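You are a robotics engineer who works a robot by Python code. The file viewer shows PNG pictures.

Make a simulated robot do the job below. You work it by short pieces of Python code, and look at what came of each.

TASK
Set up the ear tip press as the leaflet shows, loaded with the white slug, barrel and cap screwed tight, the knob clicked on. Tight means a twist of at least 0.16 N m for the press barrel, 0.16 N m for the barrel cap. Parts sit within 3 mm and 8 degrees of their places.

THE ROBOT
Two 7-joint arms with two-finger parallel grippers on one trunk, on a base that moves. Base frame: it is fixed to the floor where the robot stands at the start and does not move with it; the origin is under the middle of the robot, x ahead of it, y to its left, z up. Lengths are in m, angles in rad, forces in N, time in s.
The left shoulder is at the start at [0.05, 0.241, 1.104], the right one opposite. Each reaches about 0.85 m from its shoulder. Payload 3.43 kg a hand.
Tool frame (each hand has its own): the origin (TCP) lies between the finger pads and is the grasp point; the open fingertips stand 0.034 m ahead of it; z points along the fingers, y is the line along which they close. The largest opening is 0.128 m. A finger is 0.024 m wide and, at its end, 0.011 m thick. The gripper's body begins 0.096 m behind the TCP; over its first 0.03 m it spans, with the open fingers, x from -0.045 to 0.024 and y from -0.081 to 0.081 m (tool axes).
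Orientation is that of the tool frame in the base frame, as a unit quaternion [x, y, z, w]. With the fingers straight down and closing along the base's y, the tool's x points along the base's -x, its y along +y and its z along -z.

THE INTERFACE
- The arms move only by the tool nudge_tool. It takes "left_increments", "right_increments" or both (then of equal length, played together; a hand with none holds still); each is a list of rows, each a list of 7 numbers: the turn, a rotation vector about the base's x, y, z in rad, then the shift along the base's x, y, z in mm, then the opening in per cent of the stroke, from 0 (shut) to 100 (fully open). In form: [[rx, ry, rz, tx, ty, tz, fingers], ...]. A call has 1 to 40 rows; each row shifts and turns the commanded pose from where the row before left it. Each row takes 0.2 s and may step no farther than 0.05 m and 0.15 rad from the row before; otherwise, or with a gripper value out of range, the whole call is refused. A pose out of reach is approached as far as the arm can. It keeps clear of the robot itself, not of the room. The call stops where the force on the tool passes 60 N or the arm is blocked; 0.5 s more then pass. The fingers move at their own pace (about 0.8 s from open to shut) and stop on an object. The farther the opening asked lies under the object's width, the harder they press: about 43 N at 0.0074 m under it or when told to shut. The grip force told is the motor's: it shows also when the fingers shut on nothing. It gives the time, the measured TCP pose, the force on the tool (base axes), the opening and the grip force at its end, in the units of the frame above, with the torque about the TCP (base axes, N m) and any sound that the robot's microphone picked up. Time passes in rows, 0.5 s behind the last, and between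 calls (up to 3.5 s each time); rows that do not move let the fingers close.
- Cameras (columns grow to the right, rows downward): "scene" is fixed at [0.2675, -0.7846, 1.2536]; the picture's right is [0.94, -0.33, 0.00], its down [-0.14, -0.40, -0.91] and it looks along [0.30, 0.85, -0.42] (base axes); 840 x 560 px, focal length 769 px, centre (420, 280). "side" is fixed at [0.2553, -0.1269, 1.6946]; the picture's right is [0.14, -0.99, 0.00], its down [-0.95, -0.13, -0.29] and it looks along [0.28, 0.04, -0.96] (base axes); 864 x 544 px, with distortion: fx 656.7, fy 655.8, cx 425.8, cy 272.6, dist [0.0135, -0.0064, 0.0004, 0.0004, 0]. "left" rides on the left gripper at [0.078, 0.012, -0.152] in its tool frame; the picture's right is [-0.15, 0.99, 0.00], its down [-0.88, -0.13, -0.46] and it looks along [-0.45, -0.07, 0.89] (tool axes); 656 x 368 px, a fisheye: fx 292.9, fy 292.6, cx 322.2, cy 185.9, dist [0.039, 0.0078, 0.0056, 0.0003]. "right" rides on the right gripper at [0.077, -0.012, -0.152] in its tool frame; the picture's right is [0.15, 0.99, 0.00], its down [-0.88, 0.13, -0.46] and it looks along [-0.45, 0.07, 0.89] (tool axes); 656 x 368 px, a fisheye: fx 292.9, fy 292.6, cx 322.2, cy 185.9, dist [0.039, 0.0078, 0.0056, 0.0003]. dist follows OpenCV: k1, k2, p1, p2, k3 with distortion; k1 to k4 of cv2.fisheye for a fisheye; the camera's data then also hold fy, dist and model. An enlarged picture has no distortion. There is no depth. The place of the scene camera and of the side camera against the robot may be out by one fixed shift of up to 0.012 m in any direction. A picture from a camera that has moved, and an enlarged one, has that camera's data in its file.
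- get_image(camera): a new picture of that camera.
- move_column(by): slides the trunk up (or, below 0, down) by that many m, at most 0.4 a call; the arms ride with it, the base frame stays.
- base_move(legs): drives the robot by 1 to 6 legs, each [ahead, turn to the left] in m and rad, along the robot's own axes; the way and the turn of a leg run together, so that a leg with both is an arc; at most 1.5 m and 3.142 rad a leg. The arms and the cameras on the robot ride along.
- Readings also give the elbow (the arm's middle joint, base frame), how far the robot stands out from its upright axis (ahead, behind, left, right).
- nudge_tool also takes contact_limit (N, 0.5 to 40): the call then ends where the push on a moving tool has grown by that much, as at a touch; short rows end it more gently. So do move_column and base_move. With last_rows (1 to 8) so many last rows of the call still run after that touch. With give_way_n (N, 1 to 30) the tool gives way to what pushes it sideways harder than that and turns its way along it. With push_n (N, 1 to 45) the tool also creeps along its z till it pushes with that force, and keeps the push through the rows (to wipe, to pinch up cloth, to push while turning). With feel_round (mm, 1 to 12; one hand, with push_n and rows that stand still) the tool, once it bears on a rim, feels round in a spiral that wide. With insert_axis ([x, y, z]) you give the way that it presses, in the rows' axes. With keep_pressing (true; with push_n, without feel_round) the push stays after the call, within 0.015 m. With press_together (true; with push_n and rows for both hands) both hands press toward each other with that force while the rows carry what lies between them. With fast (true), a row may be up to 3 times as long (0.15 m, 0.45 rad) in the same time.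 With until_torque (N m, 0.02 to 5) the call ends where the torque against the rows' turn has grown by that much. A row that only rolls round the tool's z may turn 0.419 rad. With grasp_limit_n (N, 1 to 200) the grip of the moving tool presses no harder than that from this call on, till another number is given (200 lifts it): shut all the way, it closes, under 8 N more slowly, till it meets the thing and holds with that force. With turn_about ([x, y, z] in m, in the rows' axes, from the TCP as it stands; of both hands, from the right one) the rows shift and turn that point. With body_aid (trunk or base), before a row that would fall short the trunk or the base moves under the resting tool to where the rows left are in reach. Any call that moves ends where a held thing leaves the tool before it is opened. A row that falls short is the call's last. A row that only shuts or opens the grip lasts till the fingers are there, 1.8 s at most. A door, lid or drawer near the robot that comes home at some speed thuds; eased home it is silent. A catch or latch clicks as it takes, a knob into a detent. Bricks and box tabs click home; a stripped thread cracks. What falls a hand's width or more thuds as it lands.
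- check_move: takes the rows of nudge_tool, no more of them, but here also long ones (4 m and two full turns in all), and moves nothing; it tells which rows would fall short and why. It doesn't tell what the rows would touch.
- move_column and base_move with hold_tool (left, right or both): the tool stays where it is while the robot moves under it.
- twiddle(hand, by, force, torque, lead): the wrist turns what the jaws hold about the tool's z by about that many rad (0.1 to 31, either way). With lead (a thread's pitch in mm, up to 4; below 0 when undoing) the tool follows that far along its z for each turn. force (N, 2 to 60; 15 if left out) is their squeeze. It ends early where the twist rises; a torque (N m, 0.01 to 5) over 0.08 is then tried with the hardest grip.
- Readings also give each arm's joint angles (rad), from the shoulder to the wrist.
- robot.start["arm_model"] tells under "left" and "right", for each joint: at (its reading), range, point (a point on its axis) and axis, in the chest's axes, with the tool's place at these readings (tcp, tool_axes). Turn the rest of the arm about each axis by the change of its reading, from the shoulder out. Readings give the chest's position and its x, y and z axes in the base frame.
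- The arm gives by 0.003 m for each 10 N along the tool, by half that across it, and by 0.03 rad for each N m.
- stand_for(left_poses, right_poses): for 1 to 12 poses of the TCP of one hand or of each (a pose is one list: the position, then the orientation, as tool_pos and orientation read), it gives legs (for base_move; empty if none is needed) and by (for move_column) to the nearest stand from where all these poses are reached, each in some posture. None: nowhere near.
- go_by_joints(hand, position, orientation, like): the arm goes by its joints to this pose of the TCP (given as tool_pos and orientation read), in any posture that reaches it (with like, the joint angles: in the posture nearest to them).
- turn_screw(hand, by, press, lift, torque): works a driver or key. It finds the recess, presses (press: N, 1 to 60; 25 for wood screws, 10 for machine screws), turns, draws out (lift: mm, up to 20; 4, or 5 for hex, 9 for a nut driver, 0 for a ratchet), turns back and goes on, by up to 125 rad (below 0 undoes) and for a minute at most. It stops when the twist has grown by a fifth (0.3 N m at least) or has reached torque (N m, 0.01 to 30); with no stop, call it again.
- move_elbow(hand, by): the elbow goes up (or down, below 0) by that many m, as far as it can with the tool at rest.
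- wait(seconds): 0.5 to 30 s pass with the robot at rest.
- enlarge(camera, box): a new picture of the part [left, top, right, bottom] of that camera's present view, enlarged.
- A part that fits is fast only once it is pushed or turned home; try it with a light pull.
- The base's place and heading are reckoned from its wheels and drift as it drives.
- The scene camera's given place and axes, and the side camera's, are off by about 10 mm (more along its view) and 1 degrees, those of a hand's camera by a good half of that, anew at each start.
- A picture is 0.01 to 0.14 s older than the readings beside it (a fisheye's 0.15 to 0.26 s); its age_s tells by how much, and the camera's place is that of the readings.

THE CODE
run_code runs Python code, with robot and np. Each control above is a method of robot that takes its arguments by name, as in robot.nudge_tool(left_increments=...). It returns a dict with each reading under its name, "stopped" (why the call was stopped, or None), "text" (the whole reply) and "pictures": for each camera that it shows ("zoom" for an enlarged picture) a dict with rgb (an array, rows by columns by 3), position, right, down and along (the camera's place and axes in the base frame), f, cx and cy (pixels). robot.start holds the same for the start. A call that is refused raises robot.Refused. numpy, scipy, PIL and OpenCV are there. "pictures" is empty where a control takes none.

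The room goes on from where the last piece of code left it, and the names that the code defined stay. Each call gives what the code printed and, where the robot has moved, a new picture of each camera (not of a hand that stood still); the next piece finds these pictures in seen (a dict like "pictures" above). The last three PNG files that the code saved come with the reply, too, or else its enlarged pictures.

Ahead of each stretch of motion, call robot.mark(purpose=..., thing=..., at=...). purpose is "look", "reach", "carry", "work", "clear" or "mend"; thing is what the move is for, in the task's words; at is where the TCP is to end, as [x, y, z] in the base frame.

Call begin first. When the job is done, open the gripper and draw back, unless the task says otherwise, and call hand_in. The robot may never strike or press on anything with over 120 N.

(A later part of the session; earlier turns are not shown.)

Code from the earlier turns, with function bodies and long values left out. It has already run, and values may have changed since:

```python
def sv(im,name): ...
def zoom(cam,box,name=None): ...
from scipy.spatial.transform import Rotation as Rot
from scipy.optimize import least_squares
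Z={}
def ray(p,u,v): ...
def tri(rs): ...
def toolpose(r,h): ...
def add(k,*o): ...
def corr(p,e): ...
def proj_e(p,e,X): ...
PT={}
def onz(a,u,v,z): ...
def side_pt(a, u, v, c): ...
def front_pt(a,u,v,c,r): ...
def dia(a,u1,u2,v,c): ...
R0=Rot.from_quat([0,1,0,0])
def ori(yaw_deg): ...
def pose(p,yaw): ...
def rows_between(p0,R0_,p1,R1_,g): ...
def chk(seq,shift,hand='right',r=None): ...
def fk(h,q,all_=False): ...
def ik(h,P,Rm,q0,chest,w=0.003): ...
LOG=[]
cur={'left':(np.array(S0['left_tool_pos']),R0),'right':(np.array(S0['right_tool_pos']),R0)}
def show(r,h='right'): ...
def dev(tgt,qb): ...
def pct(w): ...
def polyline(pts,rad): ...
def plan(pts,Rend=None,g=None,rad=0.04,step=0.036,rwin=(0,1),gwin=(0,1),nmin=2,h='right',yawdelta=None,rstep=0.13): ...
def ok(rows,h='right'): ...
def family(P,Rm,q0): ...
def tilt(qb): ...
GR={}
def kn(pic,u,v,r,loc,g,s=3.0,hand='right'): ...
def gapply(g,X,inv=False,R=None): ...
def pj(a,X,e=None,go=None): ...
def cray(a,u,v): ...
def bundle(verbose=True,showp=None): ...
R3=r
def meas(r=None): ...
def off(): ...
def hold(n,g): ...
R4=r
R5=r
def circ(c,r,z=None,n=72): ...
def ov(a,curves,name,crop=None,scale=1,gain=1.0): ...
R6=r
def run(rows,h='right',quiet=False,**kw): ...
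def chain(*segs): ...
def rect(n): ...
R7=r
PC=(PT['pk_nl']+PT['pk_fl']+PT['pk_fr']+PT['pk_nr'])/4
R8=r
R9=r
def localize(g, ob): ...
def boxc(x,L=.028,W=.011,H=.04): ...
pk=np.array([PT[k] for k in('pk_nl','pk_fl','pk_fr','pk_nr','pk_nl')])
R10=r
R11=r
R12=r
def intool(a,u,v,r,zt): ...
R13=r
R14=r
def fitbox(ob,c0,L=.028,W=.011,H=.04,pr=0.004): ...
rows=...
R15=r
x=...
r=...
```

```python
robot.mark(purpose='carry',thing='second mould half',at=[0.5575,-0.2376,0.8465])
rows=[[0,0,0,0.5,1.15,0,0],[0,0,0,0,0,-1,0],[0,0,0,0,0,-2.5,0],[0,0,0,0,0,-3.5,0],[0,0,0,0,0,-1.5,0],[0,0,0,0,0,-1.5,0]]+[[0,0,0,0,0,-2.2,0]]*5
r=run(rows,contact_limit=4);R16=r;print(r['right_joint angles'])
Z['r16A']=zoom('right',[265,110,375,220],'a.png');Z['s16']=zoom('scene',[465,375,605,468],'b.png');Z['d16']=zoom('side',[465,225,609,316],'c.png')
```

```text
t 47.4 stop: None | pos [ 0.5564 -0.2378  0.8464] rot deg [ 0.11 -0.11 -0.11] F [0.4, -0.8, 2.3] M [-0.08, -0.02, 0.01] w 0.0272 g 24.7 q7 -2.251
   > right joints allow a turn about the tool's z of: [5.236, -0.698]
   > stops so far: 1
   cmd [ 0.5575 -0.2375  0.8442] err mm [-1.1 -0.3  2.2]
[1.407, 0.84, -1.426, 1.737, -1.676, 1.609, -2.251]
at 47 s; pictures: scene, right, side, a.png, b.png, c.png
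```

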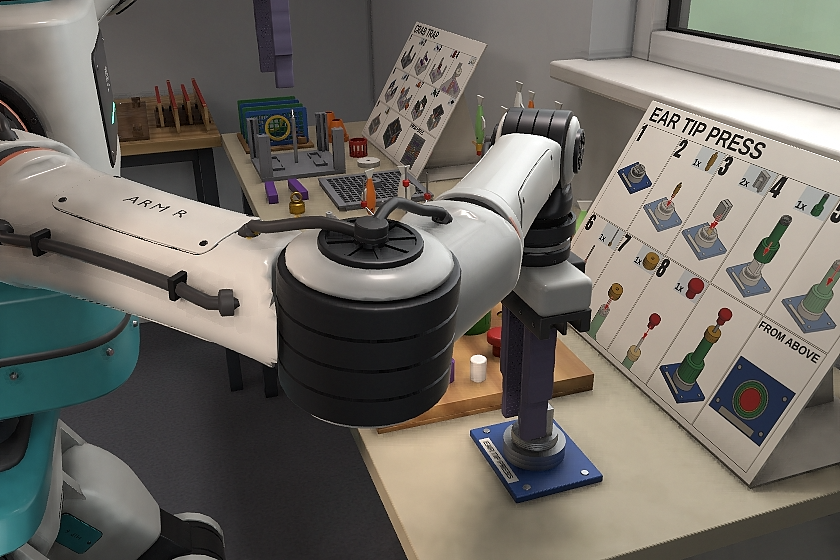

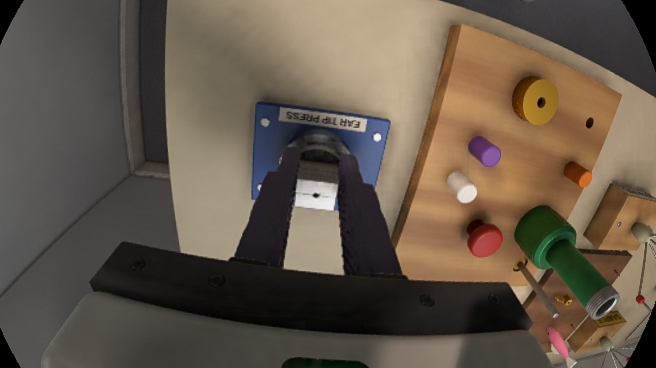

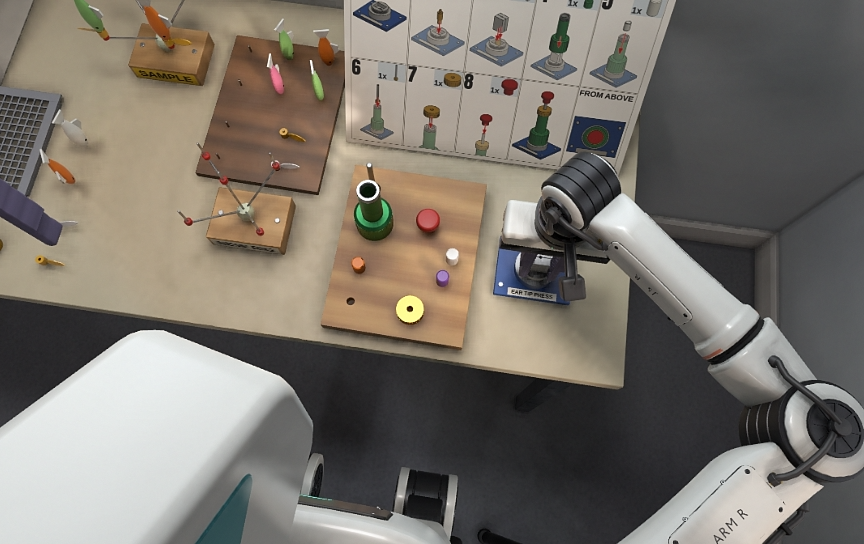

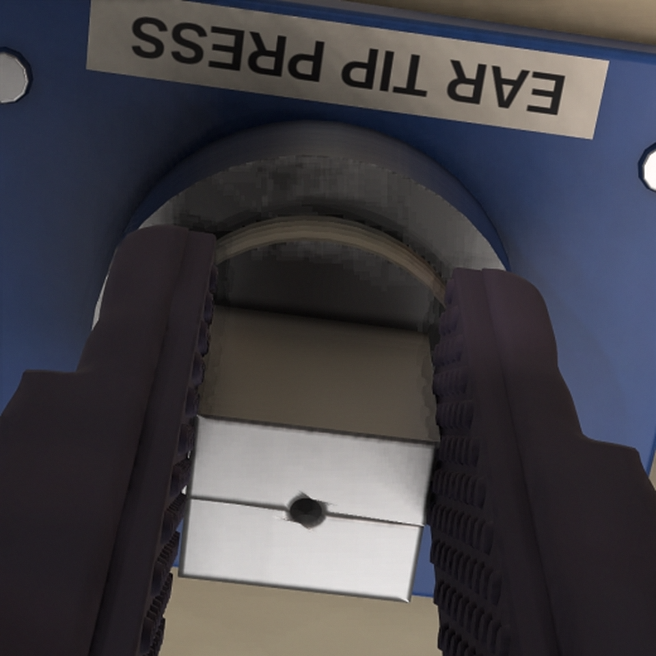

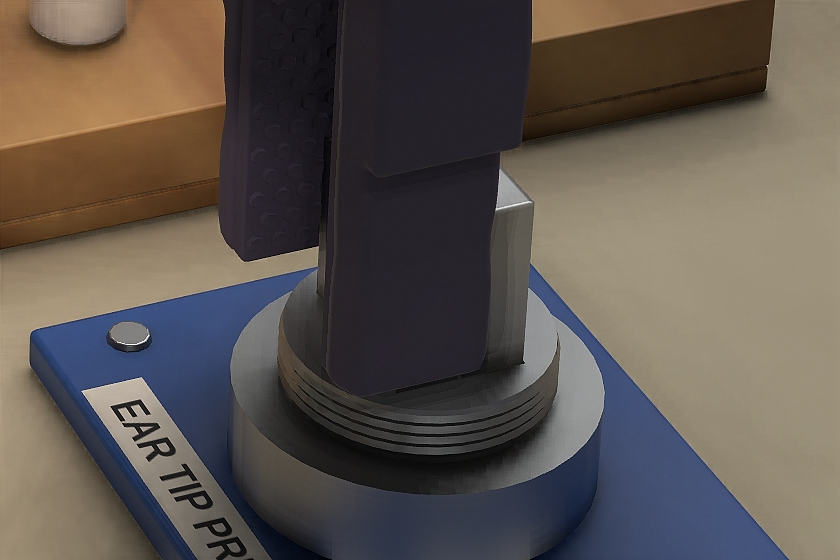

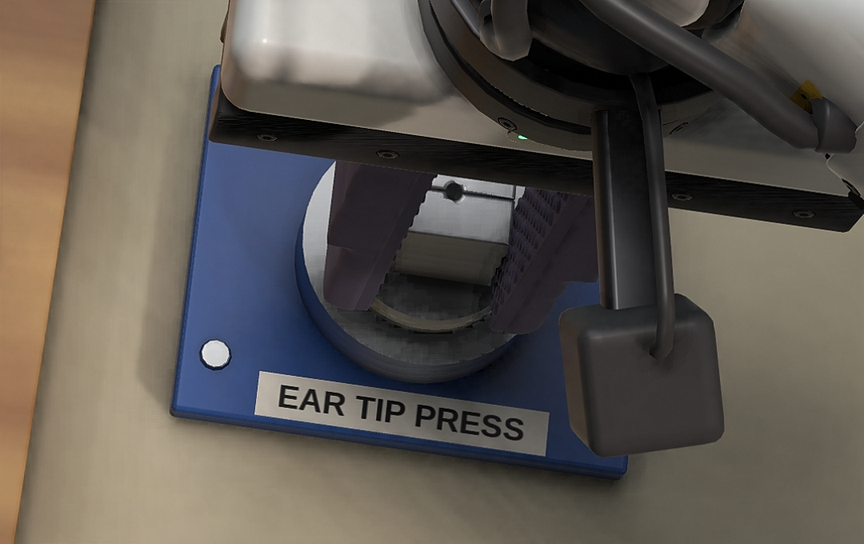

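```python
B=PT['barreltop'].copy()
robot.mark(purpose='clear',thing='second mould half',at=[0.5575,-0.2375,0.88])
r=run(hold(1,pct(.038)),quiet=True)
robot.mark(purpose='reach',thing='press barrel',at=[B[0],B[1],0.876])
p=cur['right'][0]
rows=plan([[p[0],p[1],0.90],[B[0]-0.004,B[1]-0.07,0.972],[B[0],B[1],0.972],[B[0],B[1],0.876]],ori(0),pct(.048),rad=0.03,gwin=(0.1,0.5));print(len(rows),ok(rows))
r=run(rows);R17=r
Z['r17A']=zoom('right',[245,120,395,270],'a.png');Z['s17']=zoom('scene',[400,225,560,345],'b.png');Z['s17C']=zoom('scene',[465,385,605,478],'c.png')
```

```text
14 every row is in reach
t 51.4 stop: None | pos [0.5969 0.0017 0.8758] rot deg [ 0.   -0.11 -0.11] F [-0.2, 0.5, 0.6] M [-0.01, 0.0, -0.01] w 0.0483 g 0.0 q7 -2.042
   > right joints allow a turn about the tool's z of: [5.061, -0.873]
   > stops so far: 1
   cmd [0.6004 0.0017 0.876 ] err mm [-3.5  0.  -0.2]
at 51 s; pictures: scene, right, side, a.png, b.png, c.png
```

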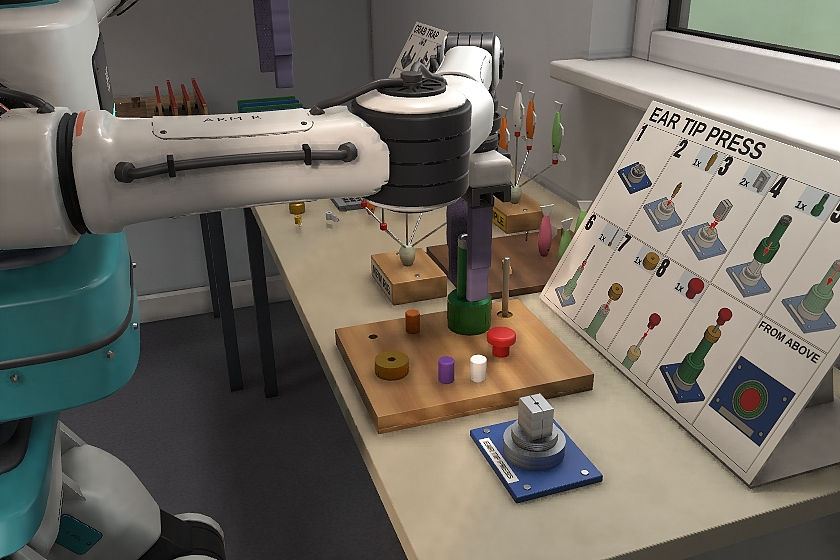

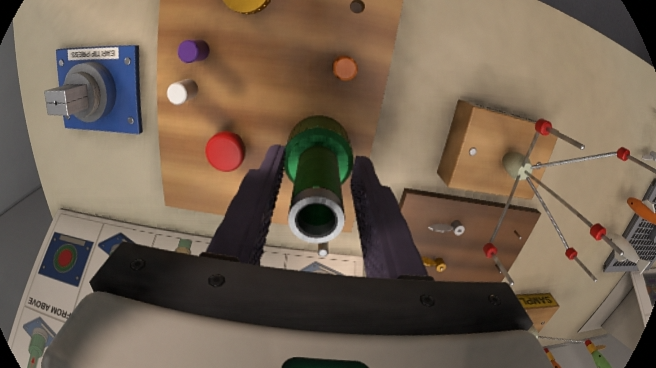

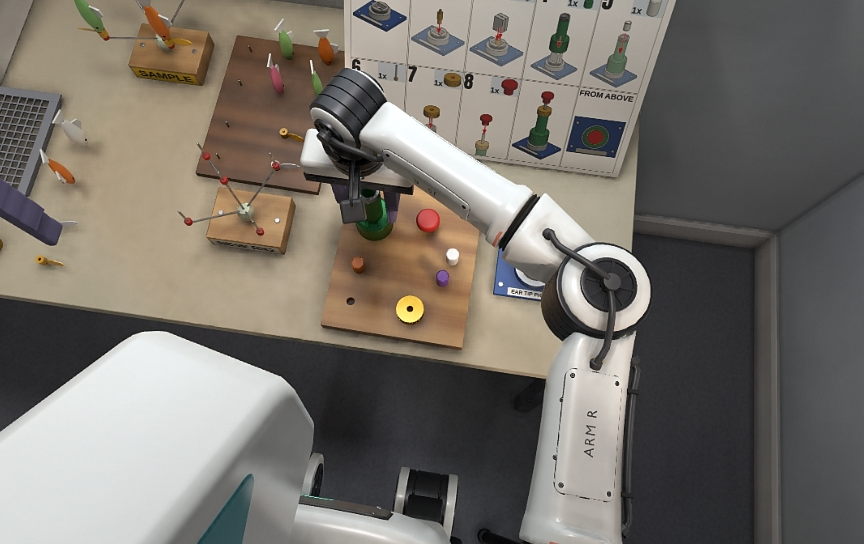

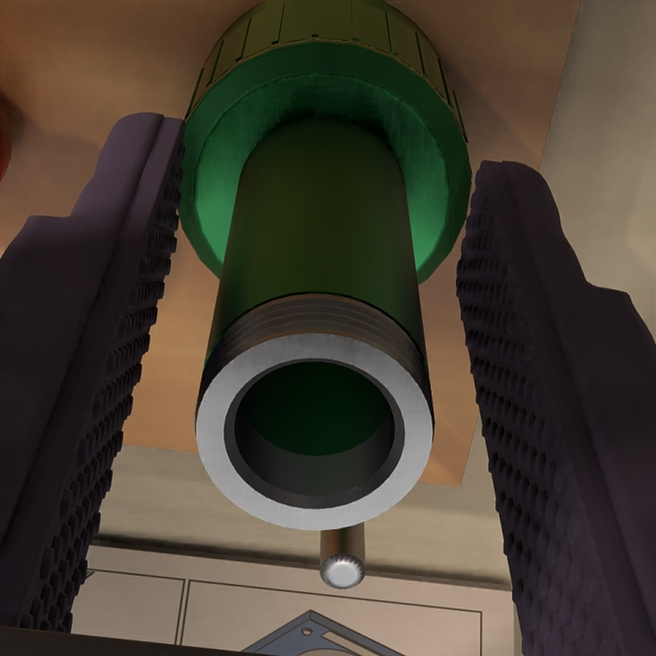

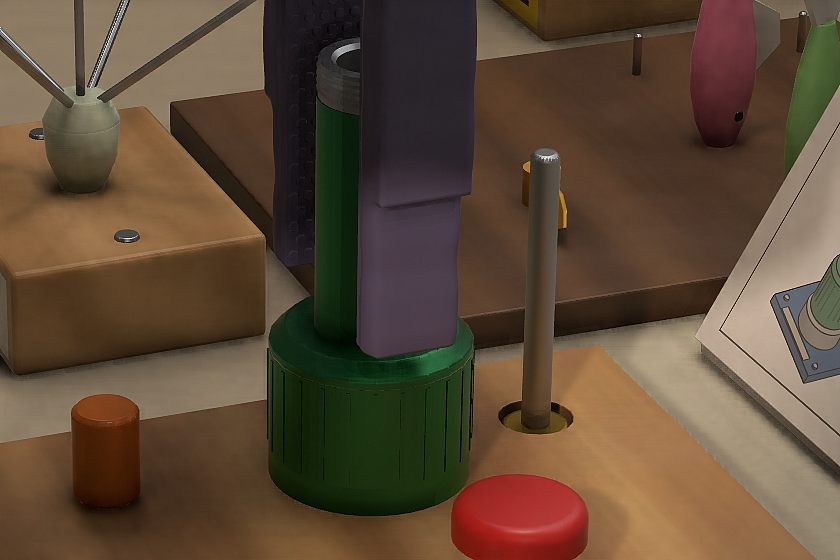

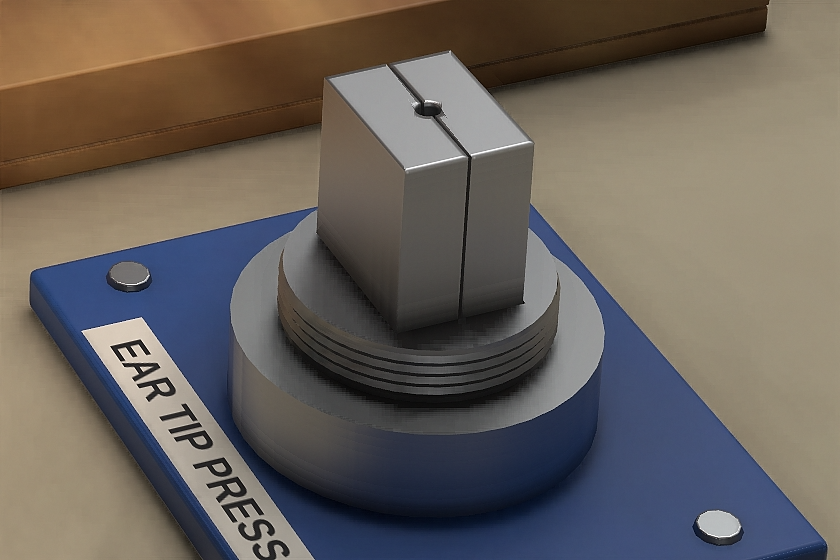

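```python
def fitcirc2(pts):
    pts=np.array(pts)[:,:2];A=np.c_[2*pts,np.ones(len(pts))];s=np.linalg.lstsq(A,(pts**2).sum(1),rcond=None)[0]
    return s[:2],np.sqrt(s[2]+s[0]**2+s[1]**2)
for zt in (-0.031,-0.0325):
    pts=[intool('r17A',u,v,R17,zt) for u,v in ((195,428),(434,432),(315,332),(315,530),(230,362),(398,361),(231,502),(399,502))]
    c,rad=fitcirc2(pts);print(zt,c*1000,rad*1000)
print('tips',intool('r17A',184,119,R17,.034)*1000,intool('r17A',481,160,R17,.034)*1000)
print('scene',onz('s17',290,266,0.842),onz('s17',375,357,.842),onz('s17',455,344,.842))
def fkpos(r):
    P,T=fk('right',np.array(r['right_joint angles']));A=np.array(r['chest axes']).T
    return np.array(r['chest position'])+A@P,A@T
for r in [R3,R4,R5,R6,R7,R8,R9,R10,R11,R12,R13,R14,R15,R16,R17]:
    P,T=fkpos(r);print(P,((meas(r)-P)*1000).round(1),(Rot.from_matrix(T)*R0.inv()).as_euler('xyz',degrees=True).round(2))
```

```text
-0.031 [-3.6981  0.3413] 14.773331950493109
-0.0325 [-2.6865  0.228 ] 14.598664901716022
tips [ 11.3387 -24.4799  34.    ] [11.2796 25.3118 34.    ]
scene [0.5864 0.0234 0.842 ] [ 0.5868 -0.0349  0.842 ] [ 0.6087 -0.0352  0.842 ]
[0.4808 0.0149 0.8621] [ 0.6 -0.   0.9] [0.06 0.18 0.01]
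[0.4794 0.0145 0.8353] [-1.3  0.5 -0.3] [0.02 0.17 0.12]
[ 0.5692 -0.2386  0.8632] [0.2 0.9 0.9] [0.02 0.3  0.1 ]
[ 0.5688 -0.2382  0.8371] [ 1.4 -0.5  1.3] [-0.04 -0.06  0.12]
[ 0.661  -0.0197  0.8746] [-0.4  1.   0.1] [  0.05   0.   -70.69]
[ 0.6605 -0.0188  0.8442] [ 0.2 -0.6  1.5] [ -0.12  -0.04 -70.64]
[ 0.5766 -0.2401  0.8676] [ 0.1 -0.4  0. ] [-0.15 -0.04 -0.  ]
[ 0.5786 -0.2369  0.8579] [0.7 0.1 1.3] [-0.16 -0.02 -0.02]
[ 0.5773 -0.2379  0.8453] [0.5 0.5 1.4] [-0.15  0.07 -0.06]
[ 0.6591 -0.1024  0.8726] [0.3 1.2 0.4] [-0.09 -0.16 19.71]
[ 0.6589 -0.1009  0.844 ] [ 0.4 -0.2  0.5] [-0.05  0.05 19.75]
[ 0.5548 -0.2376  0.8681] [-0.6  0.7  0.9] [-0.1   0.21 -0.05]
[ 0.5562 -0.2394  0.8656] [ 0.9 -1.7 -0.4] [-0.16  0.34  0.07]
[ 0.557  -0.2386  0.8461] [-0.6  0.8  0.3] [ 0.02 -0.13 -0.2 ]
[0.5988 0.0016 0.8766] [-1.9  0.1 -0.8] [ 0.07 -0.1  -0.14]
at 51 s; pictures: none, as the robot has not moved
```

```python
robot.mark(purpose='reach',thing='press barrel',at=[B[0],B[1],0.876])
r=run([[0,0,0,1.9,0,-0.5,pct(.04)],[0,0,0,0,0,0,pct(.036)]]+hold(1,0),grasp_limit_n=40);R18=r;print(fkpos(r)[0])
Z['r18A']=zoom('right',[245,120,395,270],'a.png');Z['s18']=zoom('scene',[400,225,560,345],'b.png')
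```

```text
t 52.5 stop: None | pos [0.6002 0.001  0.8759] rot deg [ 0.   -0.11 -0.11] F [-0.9, -0.4, 0.0] M [-0.02, 0.0, -0.05] w 0.0291 g 42.6 q7 -2.051
   > right joints allow a turn about the tool's z of: [5.061, -0.873]
   > stops so far: 1
   cmd [0.6023 0.0017 0.8755] err mm [-2.1 -0.7  0.4]
[0.6012 0.0016 0.8759]
at 53 s; pictures: scene, right, side, a.png, b.png
```

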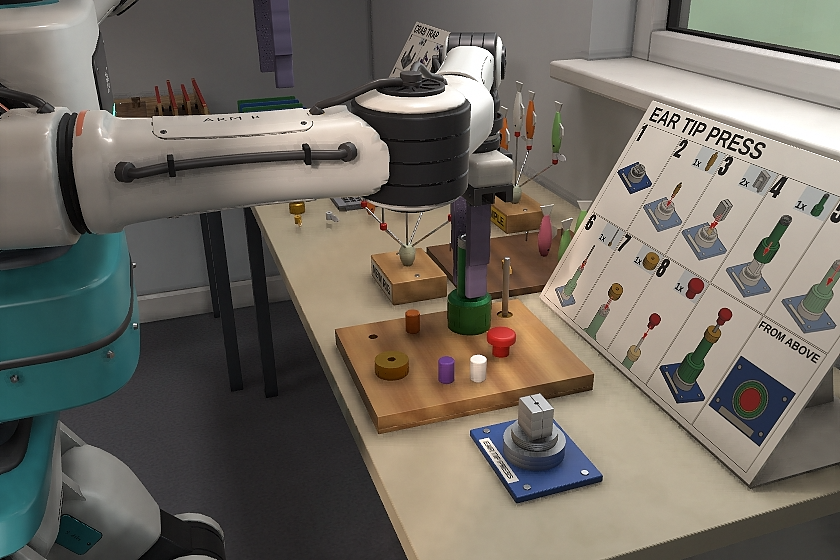

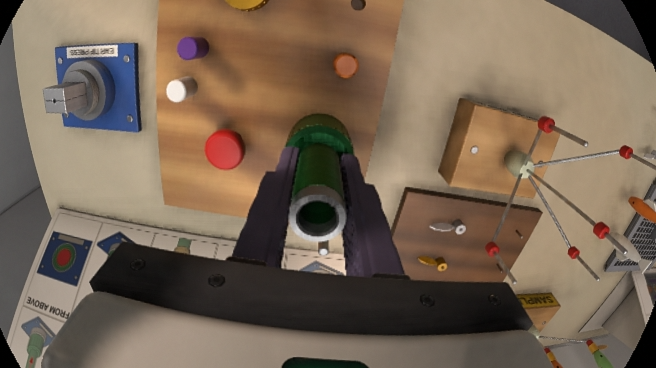

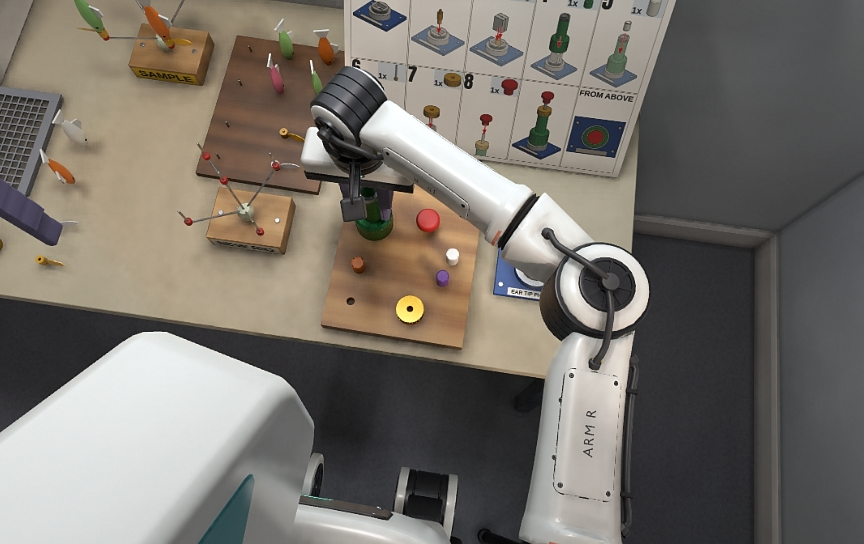

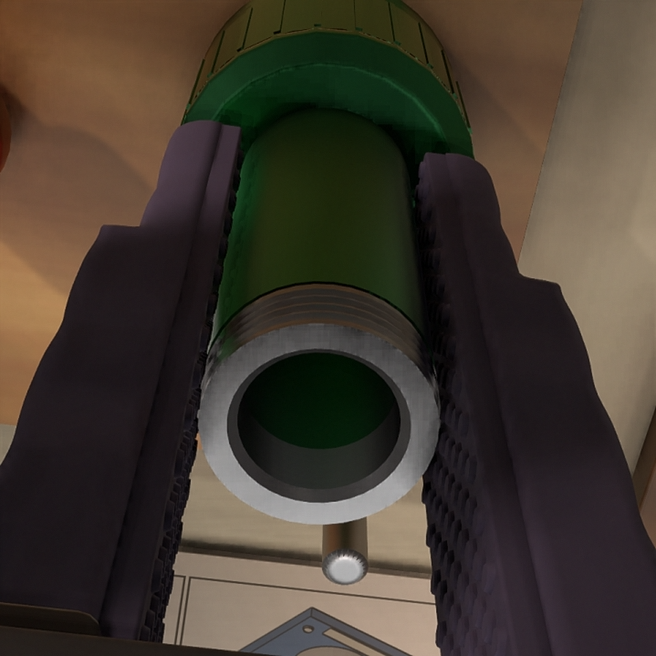

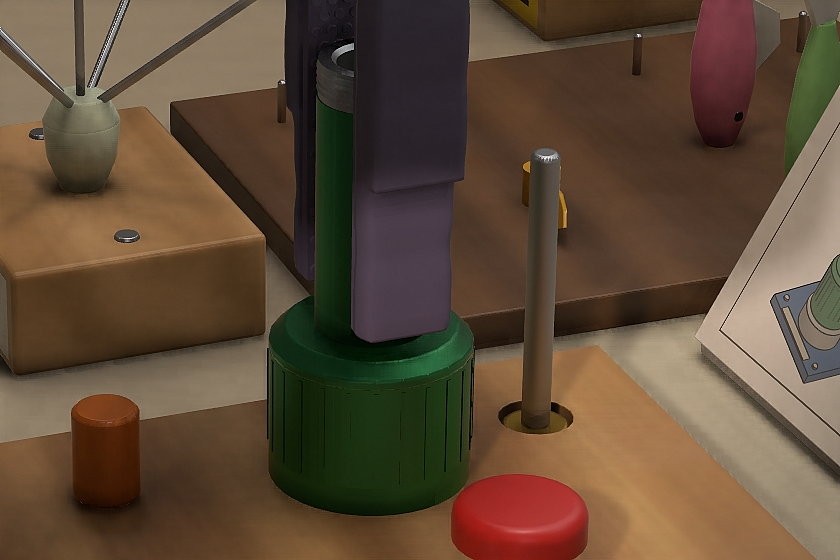

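```python
p=cur['right'][0]
tg=np.array([PC[0]+0.0003,-0.2381,0.9215])
robot.mark(purpose='carry',thing='press barrel',at=[tg[0],tg[1],0.886])
rows=plan([[p[0]-0.002,p[1]-0.003,0.945],[tg[0],tg[1]+0.003,0.948],tg],ori(33),0,rad=0.03,rwin=(0.15,0.85));print(len(rows),ok(rows))
r=run(rows);R19=r;print(fkpos(r)[0])
Z['r19A']=zoom('right',[235,70,405,260],'a.png');Z['s19']=zoom('scene',[455,355,615,480],'b.png');Z['d19']=zoom('side',[465,215,609,316],'c.png')
```

```text
12 every row is in reach
t 55.4 stop: None | pos [ 0.5708 -0.2377  0.9232] rot deg [-0.04  0.25 33.1 ] F [-0.5, 0.3, -2.7] M [-0.01, 0.03, 0.03] w 0.0291 g 42.8 q7 -2.859
   > right joints allow a turn about the tool's z of: [5.76, 0.0]
   > stops so far: 1
   cmd [ 0.5709 -0.2381  0.9215] err mm [-0.1  0.4  1.7]
[ 0.571  -0.2378  0.9232]
at 55 s; pictures: scene, right, side, a.png, b.png, c.png
```

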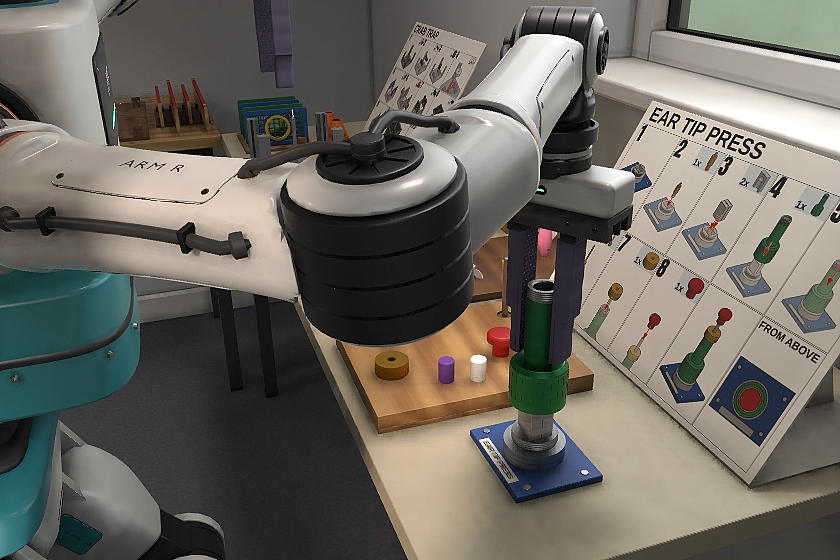

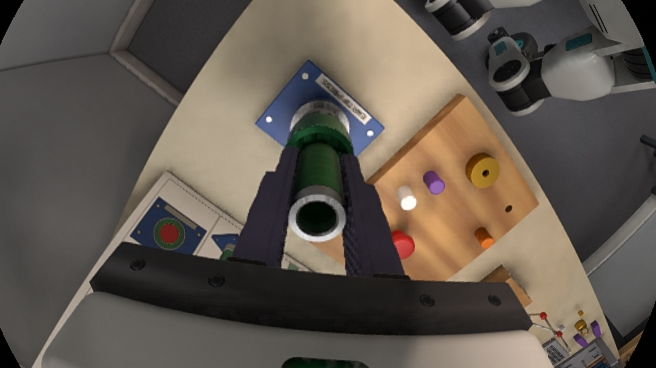

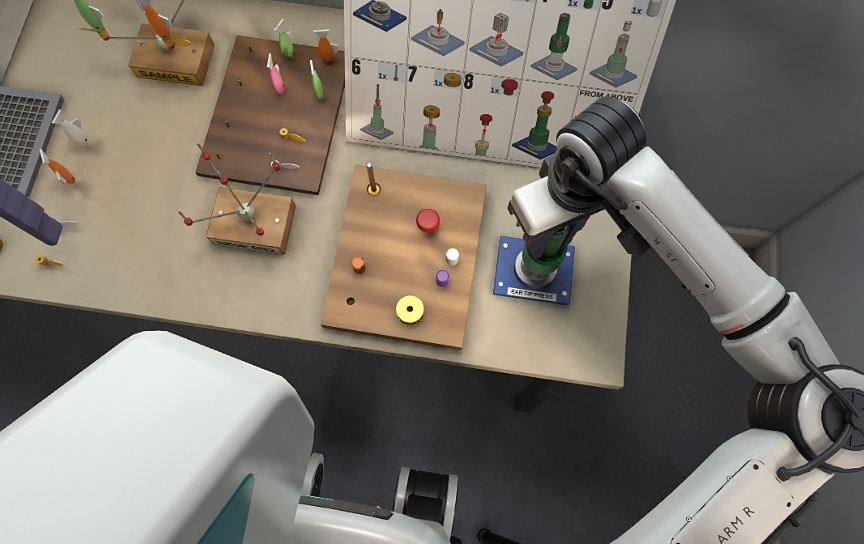

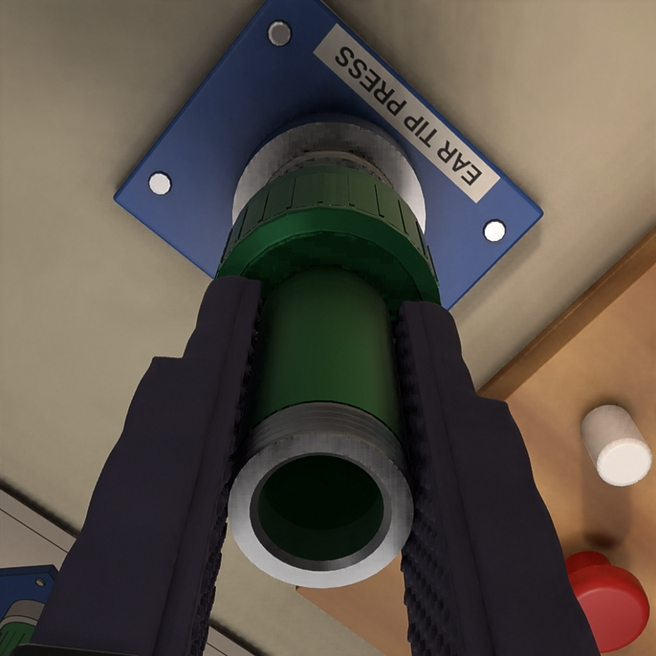

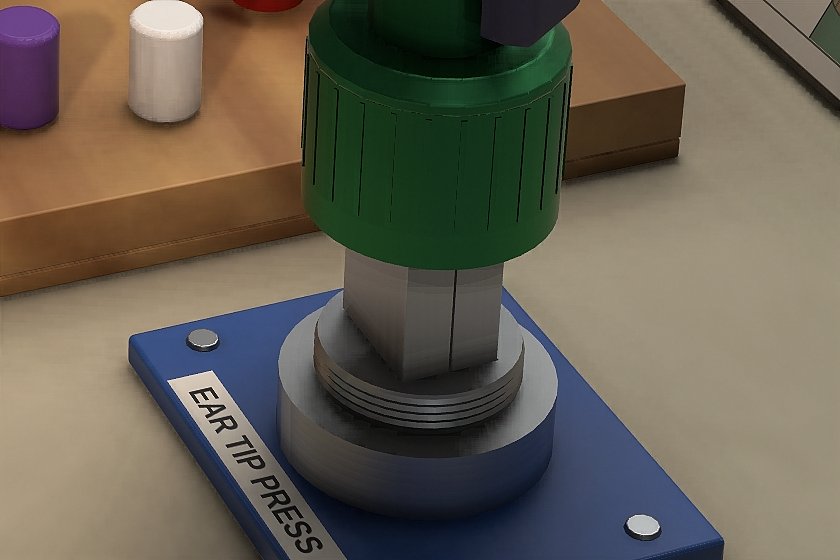

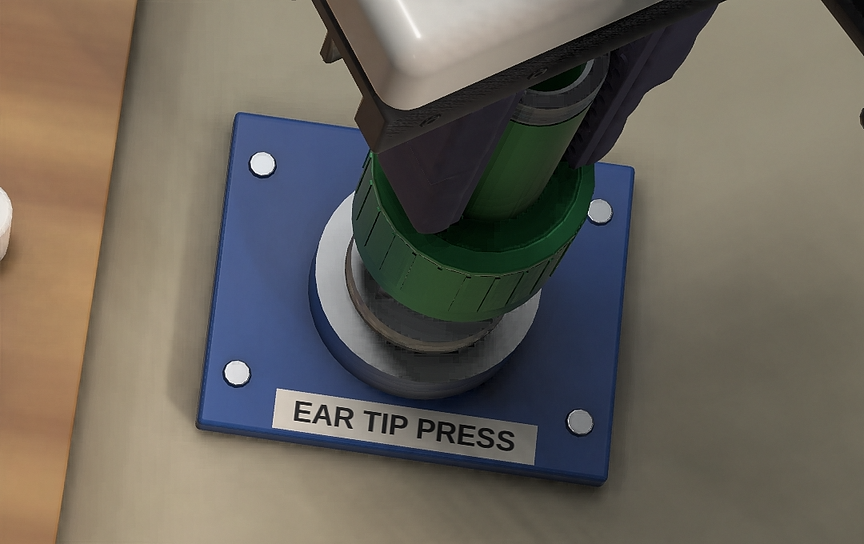

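```python
def fitrim(ob,c0,r0,rfix=None,zfix=None):
    def f(x):
        out=[]
        for a,u,v in ob:
            X=onz(a,u,v,x[2]);out.append((np.linalg.norm(X[:2]-x[:2])-x[3])*1000)
        if rfix: out.append((x[3]-rfix)*1e4)
        if zfix: out.append((x[2]-zfix)*1e4)
        return np.array(out)
    s=least_squares(f,np.r_[c0,r0],x_scale=.001);print('centre',s.x[:3],'rel PC',((s.x[:2]-PC[:2])*1000).round(2),'r',round(s.x[3]*1000,2),'res',s.fun.round(2));return s.x
ob=[('s19',u,v) for u,v in ((303,199),(320,232),(360,256),(430,269.5),(500,262),(540,241),(559,208))]+[('d19',u,v) for u,v in ((353,225),(365,266),(400,305),(455,321),(505,312))]
x=fitrim(ob,[PC[0],PC[1],0.836],.0265)
cs=[circ(x,x[3]),circ(PC,.022),circ(PC,x[3],x[2])]
ov('s19',cs,'a.png',(270,120,600,450),2,1.4);ov('d19',cs,'b.png',(300,130,620,400),2,1.4)
```

```text
centre [ 0.5705 -0.2389  0.8366] rel PC [-0.17 -0.11] r 26.97 res [-0.52  0.33  0.37 -0.25 -0.22 -0.13  0.42 -0.34  0.03  0.56 -0.03 -0.23]
at 55 s; pictures: a.png, b.png
```

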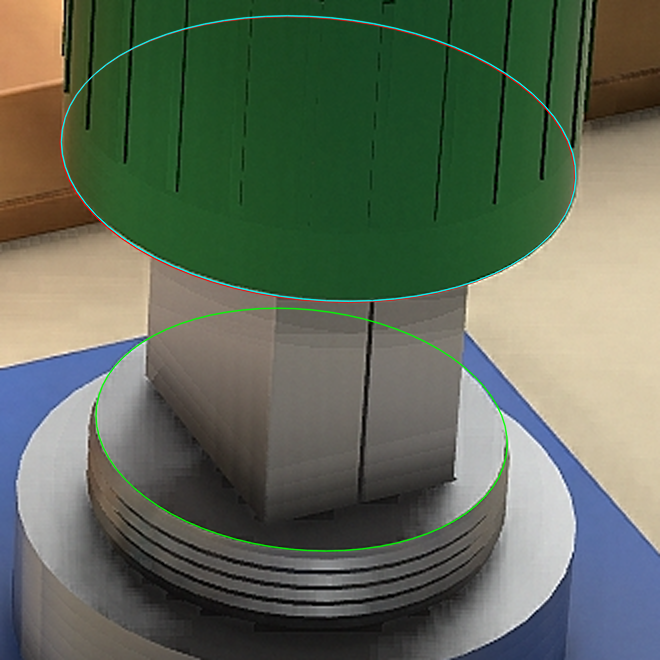

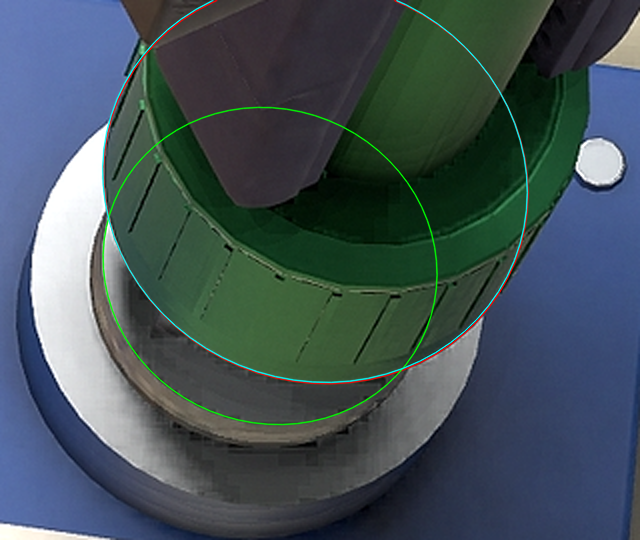

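```python
robot.mark(purpose='carry',thing='press barrel',at=[0.5709,-0.2381,0.884])
rows=[[0,0,0,0,0,-5,0]]*6+[[0,0,0,0,0,-2.5,0]]*6
r=run(rows,contact_limit=6);R20=r;print(fkpos(r)[0])
Z['s20']=zoom('scene',[455,375,615,500],'b.png');Z['d20']=zoom('side',[465,215,609,316],'c.png')
```

```text
t 57.9 stop: stopped in row 10 (right hand): the force on the tool changed by as much as was asked; the commanded pose now lies on the row's line, as far along as the tool got | pos [ 0.5685 -0.2373  0.8879] rot deg [-0.04  0.25 33.1 ] F [-0.5, -0.4, 0.5] M [-0.04, 0.0, -0.05] w 0.029 g 43.5 q7 -2.857
   > right joints allow a turn about the tool's z of: [5.76, 0.0]
   > stops so far: 1
   > stopped in row 10 (right hand): the force on the tool changed by as much as was asked; the commanded pose now lies on the row's line, as far along as the tool got
   cmd [ 0.5709 -0.2381  0.8879] err mm [-2.4  0.8  0. ]
[ 0.5692 -0.2376  0.8872]
at 58 s; pictures: scene, right, side, b.png, c.png
```

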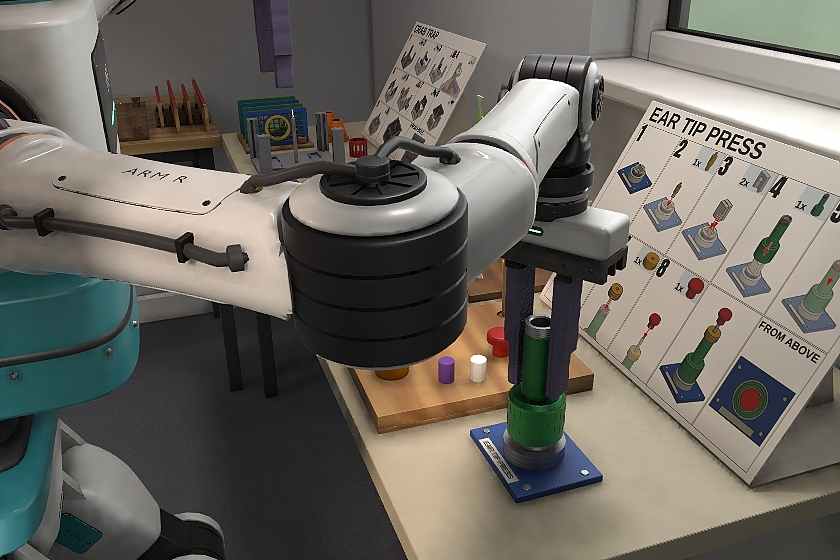

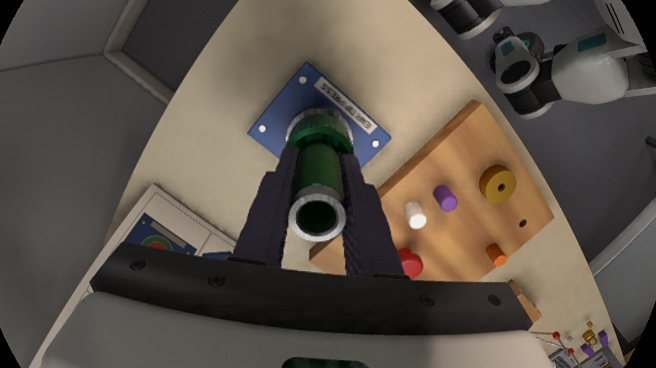

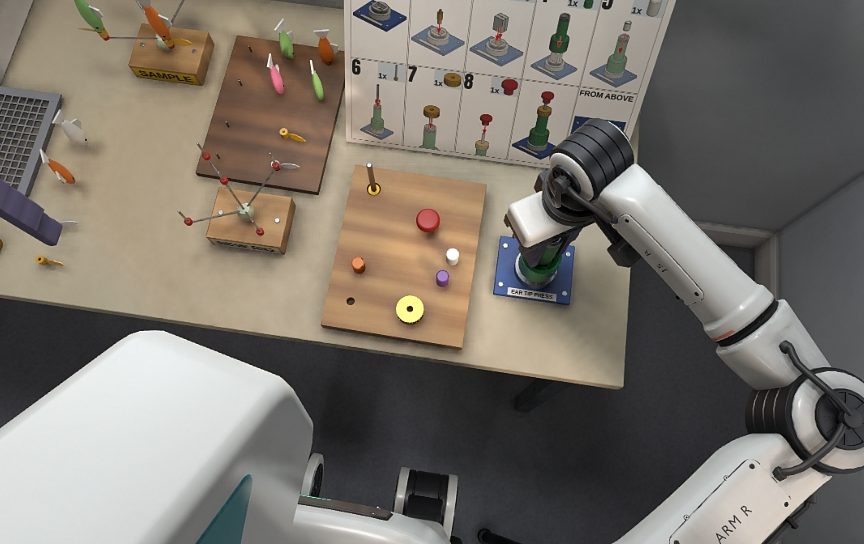

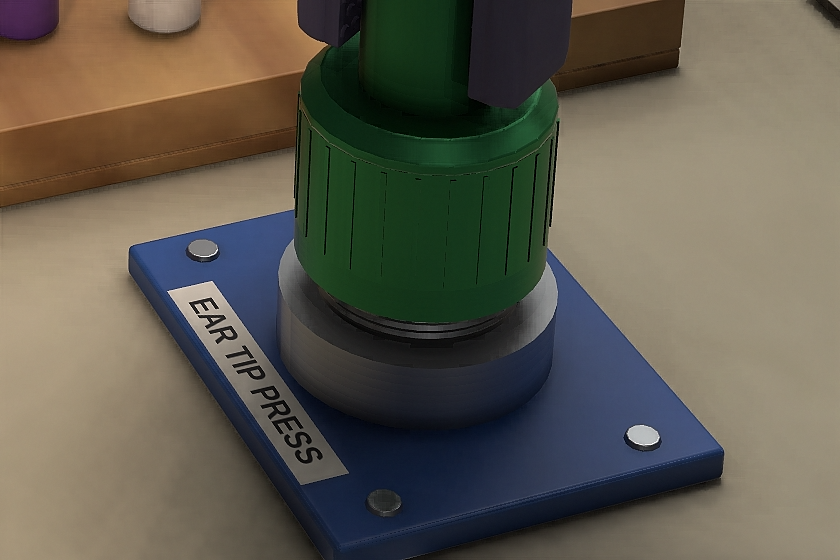

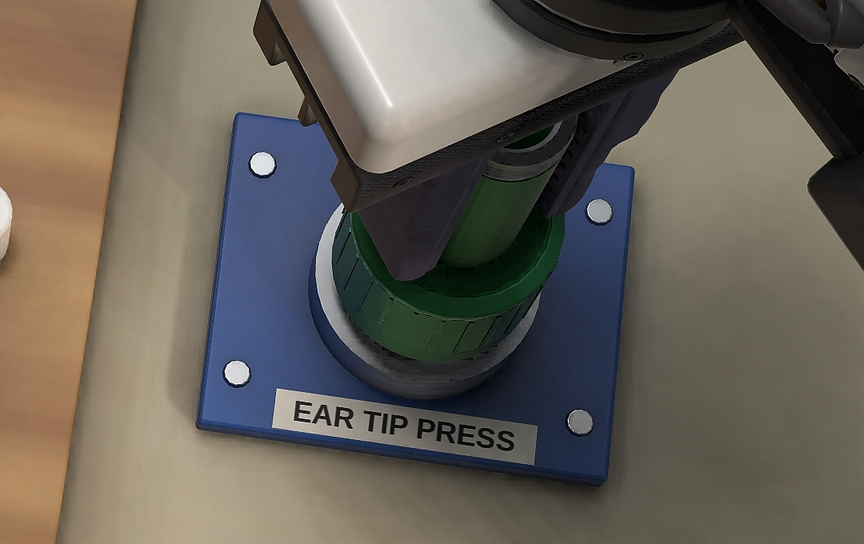

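```python
ob=[('s20',u,v) for u,v in ((294,246),(312,281),(355,309),(425,324),(490,316),(530,292),(546,260))]+[('d20',u,v) for u,v in ((332,268),(343,308),(378,345),(432,362),(485,351),(520,322))]
x=fitrim(ob,[PC[0],PC[1],0.80],.027)
cs=[circ(x,x[3]),circ(PC,.030,.7917),circ(PC,x[3],x[2])]
ov('s20',cs,'a.png',(260,150,590,450),2,1.4);ov('d20',cs,'b.png',(290,150,610,420),2,1.4)
```

```text
centre [ 0.5704 -0.2387  0.8006] rel PC [-0.22  0.09] r 27.07 res [-0.21 -0.08  0.01  0.    0.05 -0.13  0.09 -0.2   0.23  0.24 -0.   -0.1   0.1 ]
at 58 s; pictures: a.png, b.png
```

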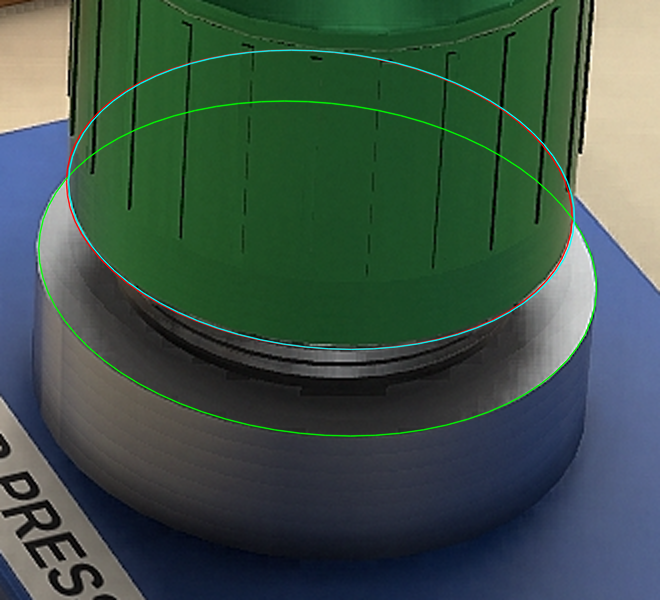

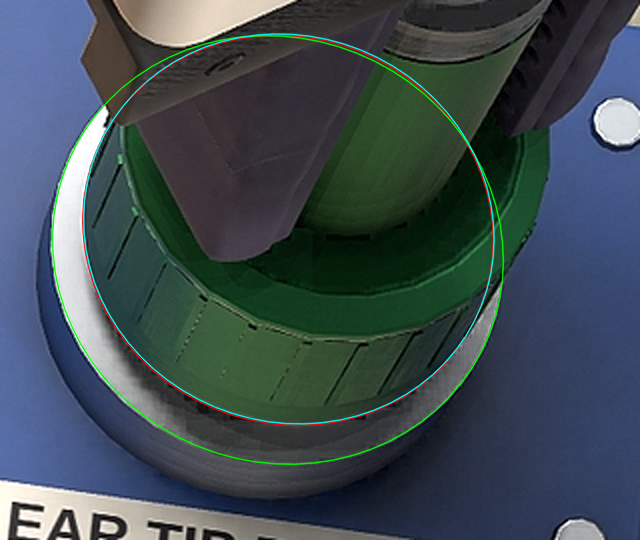

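```python
robot.mark(purpose='work',thing='press barrel',at=[0.5705,-0.2381,0.882])
rows=[[0,0,-0.1,0,0,0,0]]+[[0,0,-0.2,0,0,0,0]]*27+[[0,0,-0.1,0,0,0,0]]
r=run(rows,push_n=5,until_torque=0.15,grasp_limit_n=18);R21=r;print(fkpos(r)[0])
Z['s21']=zoom('scene',[455,375,615,500],'b.png');Z['d21']=zoom('side',[465,215,609,316],'c.png')
```

```text
t 64.1 stop: None | pos [ 0.5707 -0.2381  0.8862] rot deg [-0.12  0.23 72.02] F [-1.2, -1.8, 2.6] M [0.02, -0.02, 0.05] w 0.029 g 17.2 q7 2.742
   > right joints allow a turn about the tool's z of: [0.175, -5.76]
   > stops so far: 1
   cmd [ 0.5707 -0.2381  0.8862] err mm [0. 0. 0.]
[ 0.5701 -0.2374  0.8857]
at 64 s; pictures: scene, right, side, b.png, c.png
```

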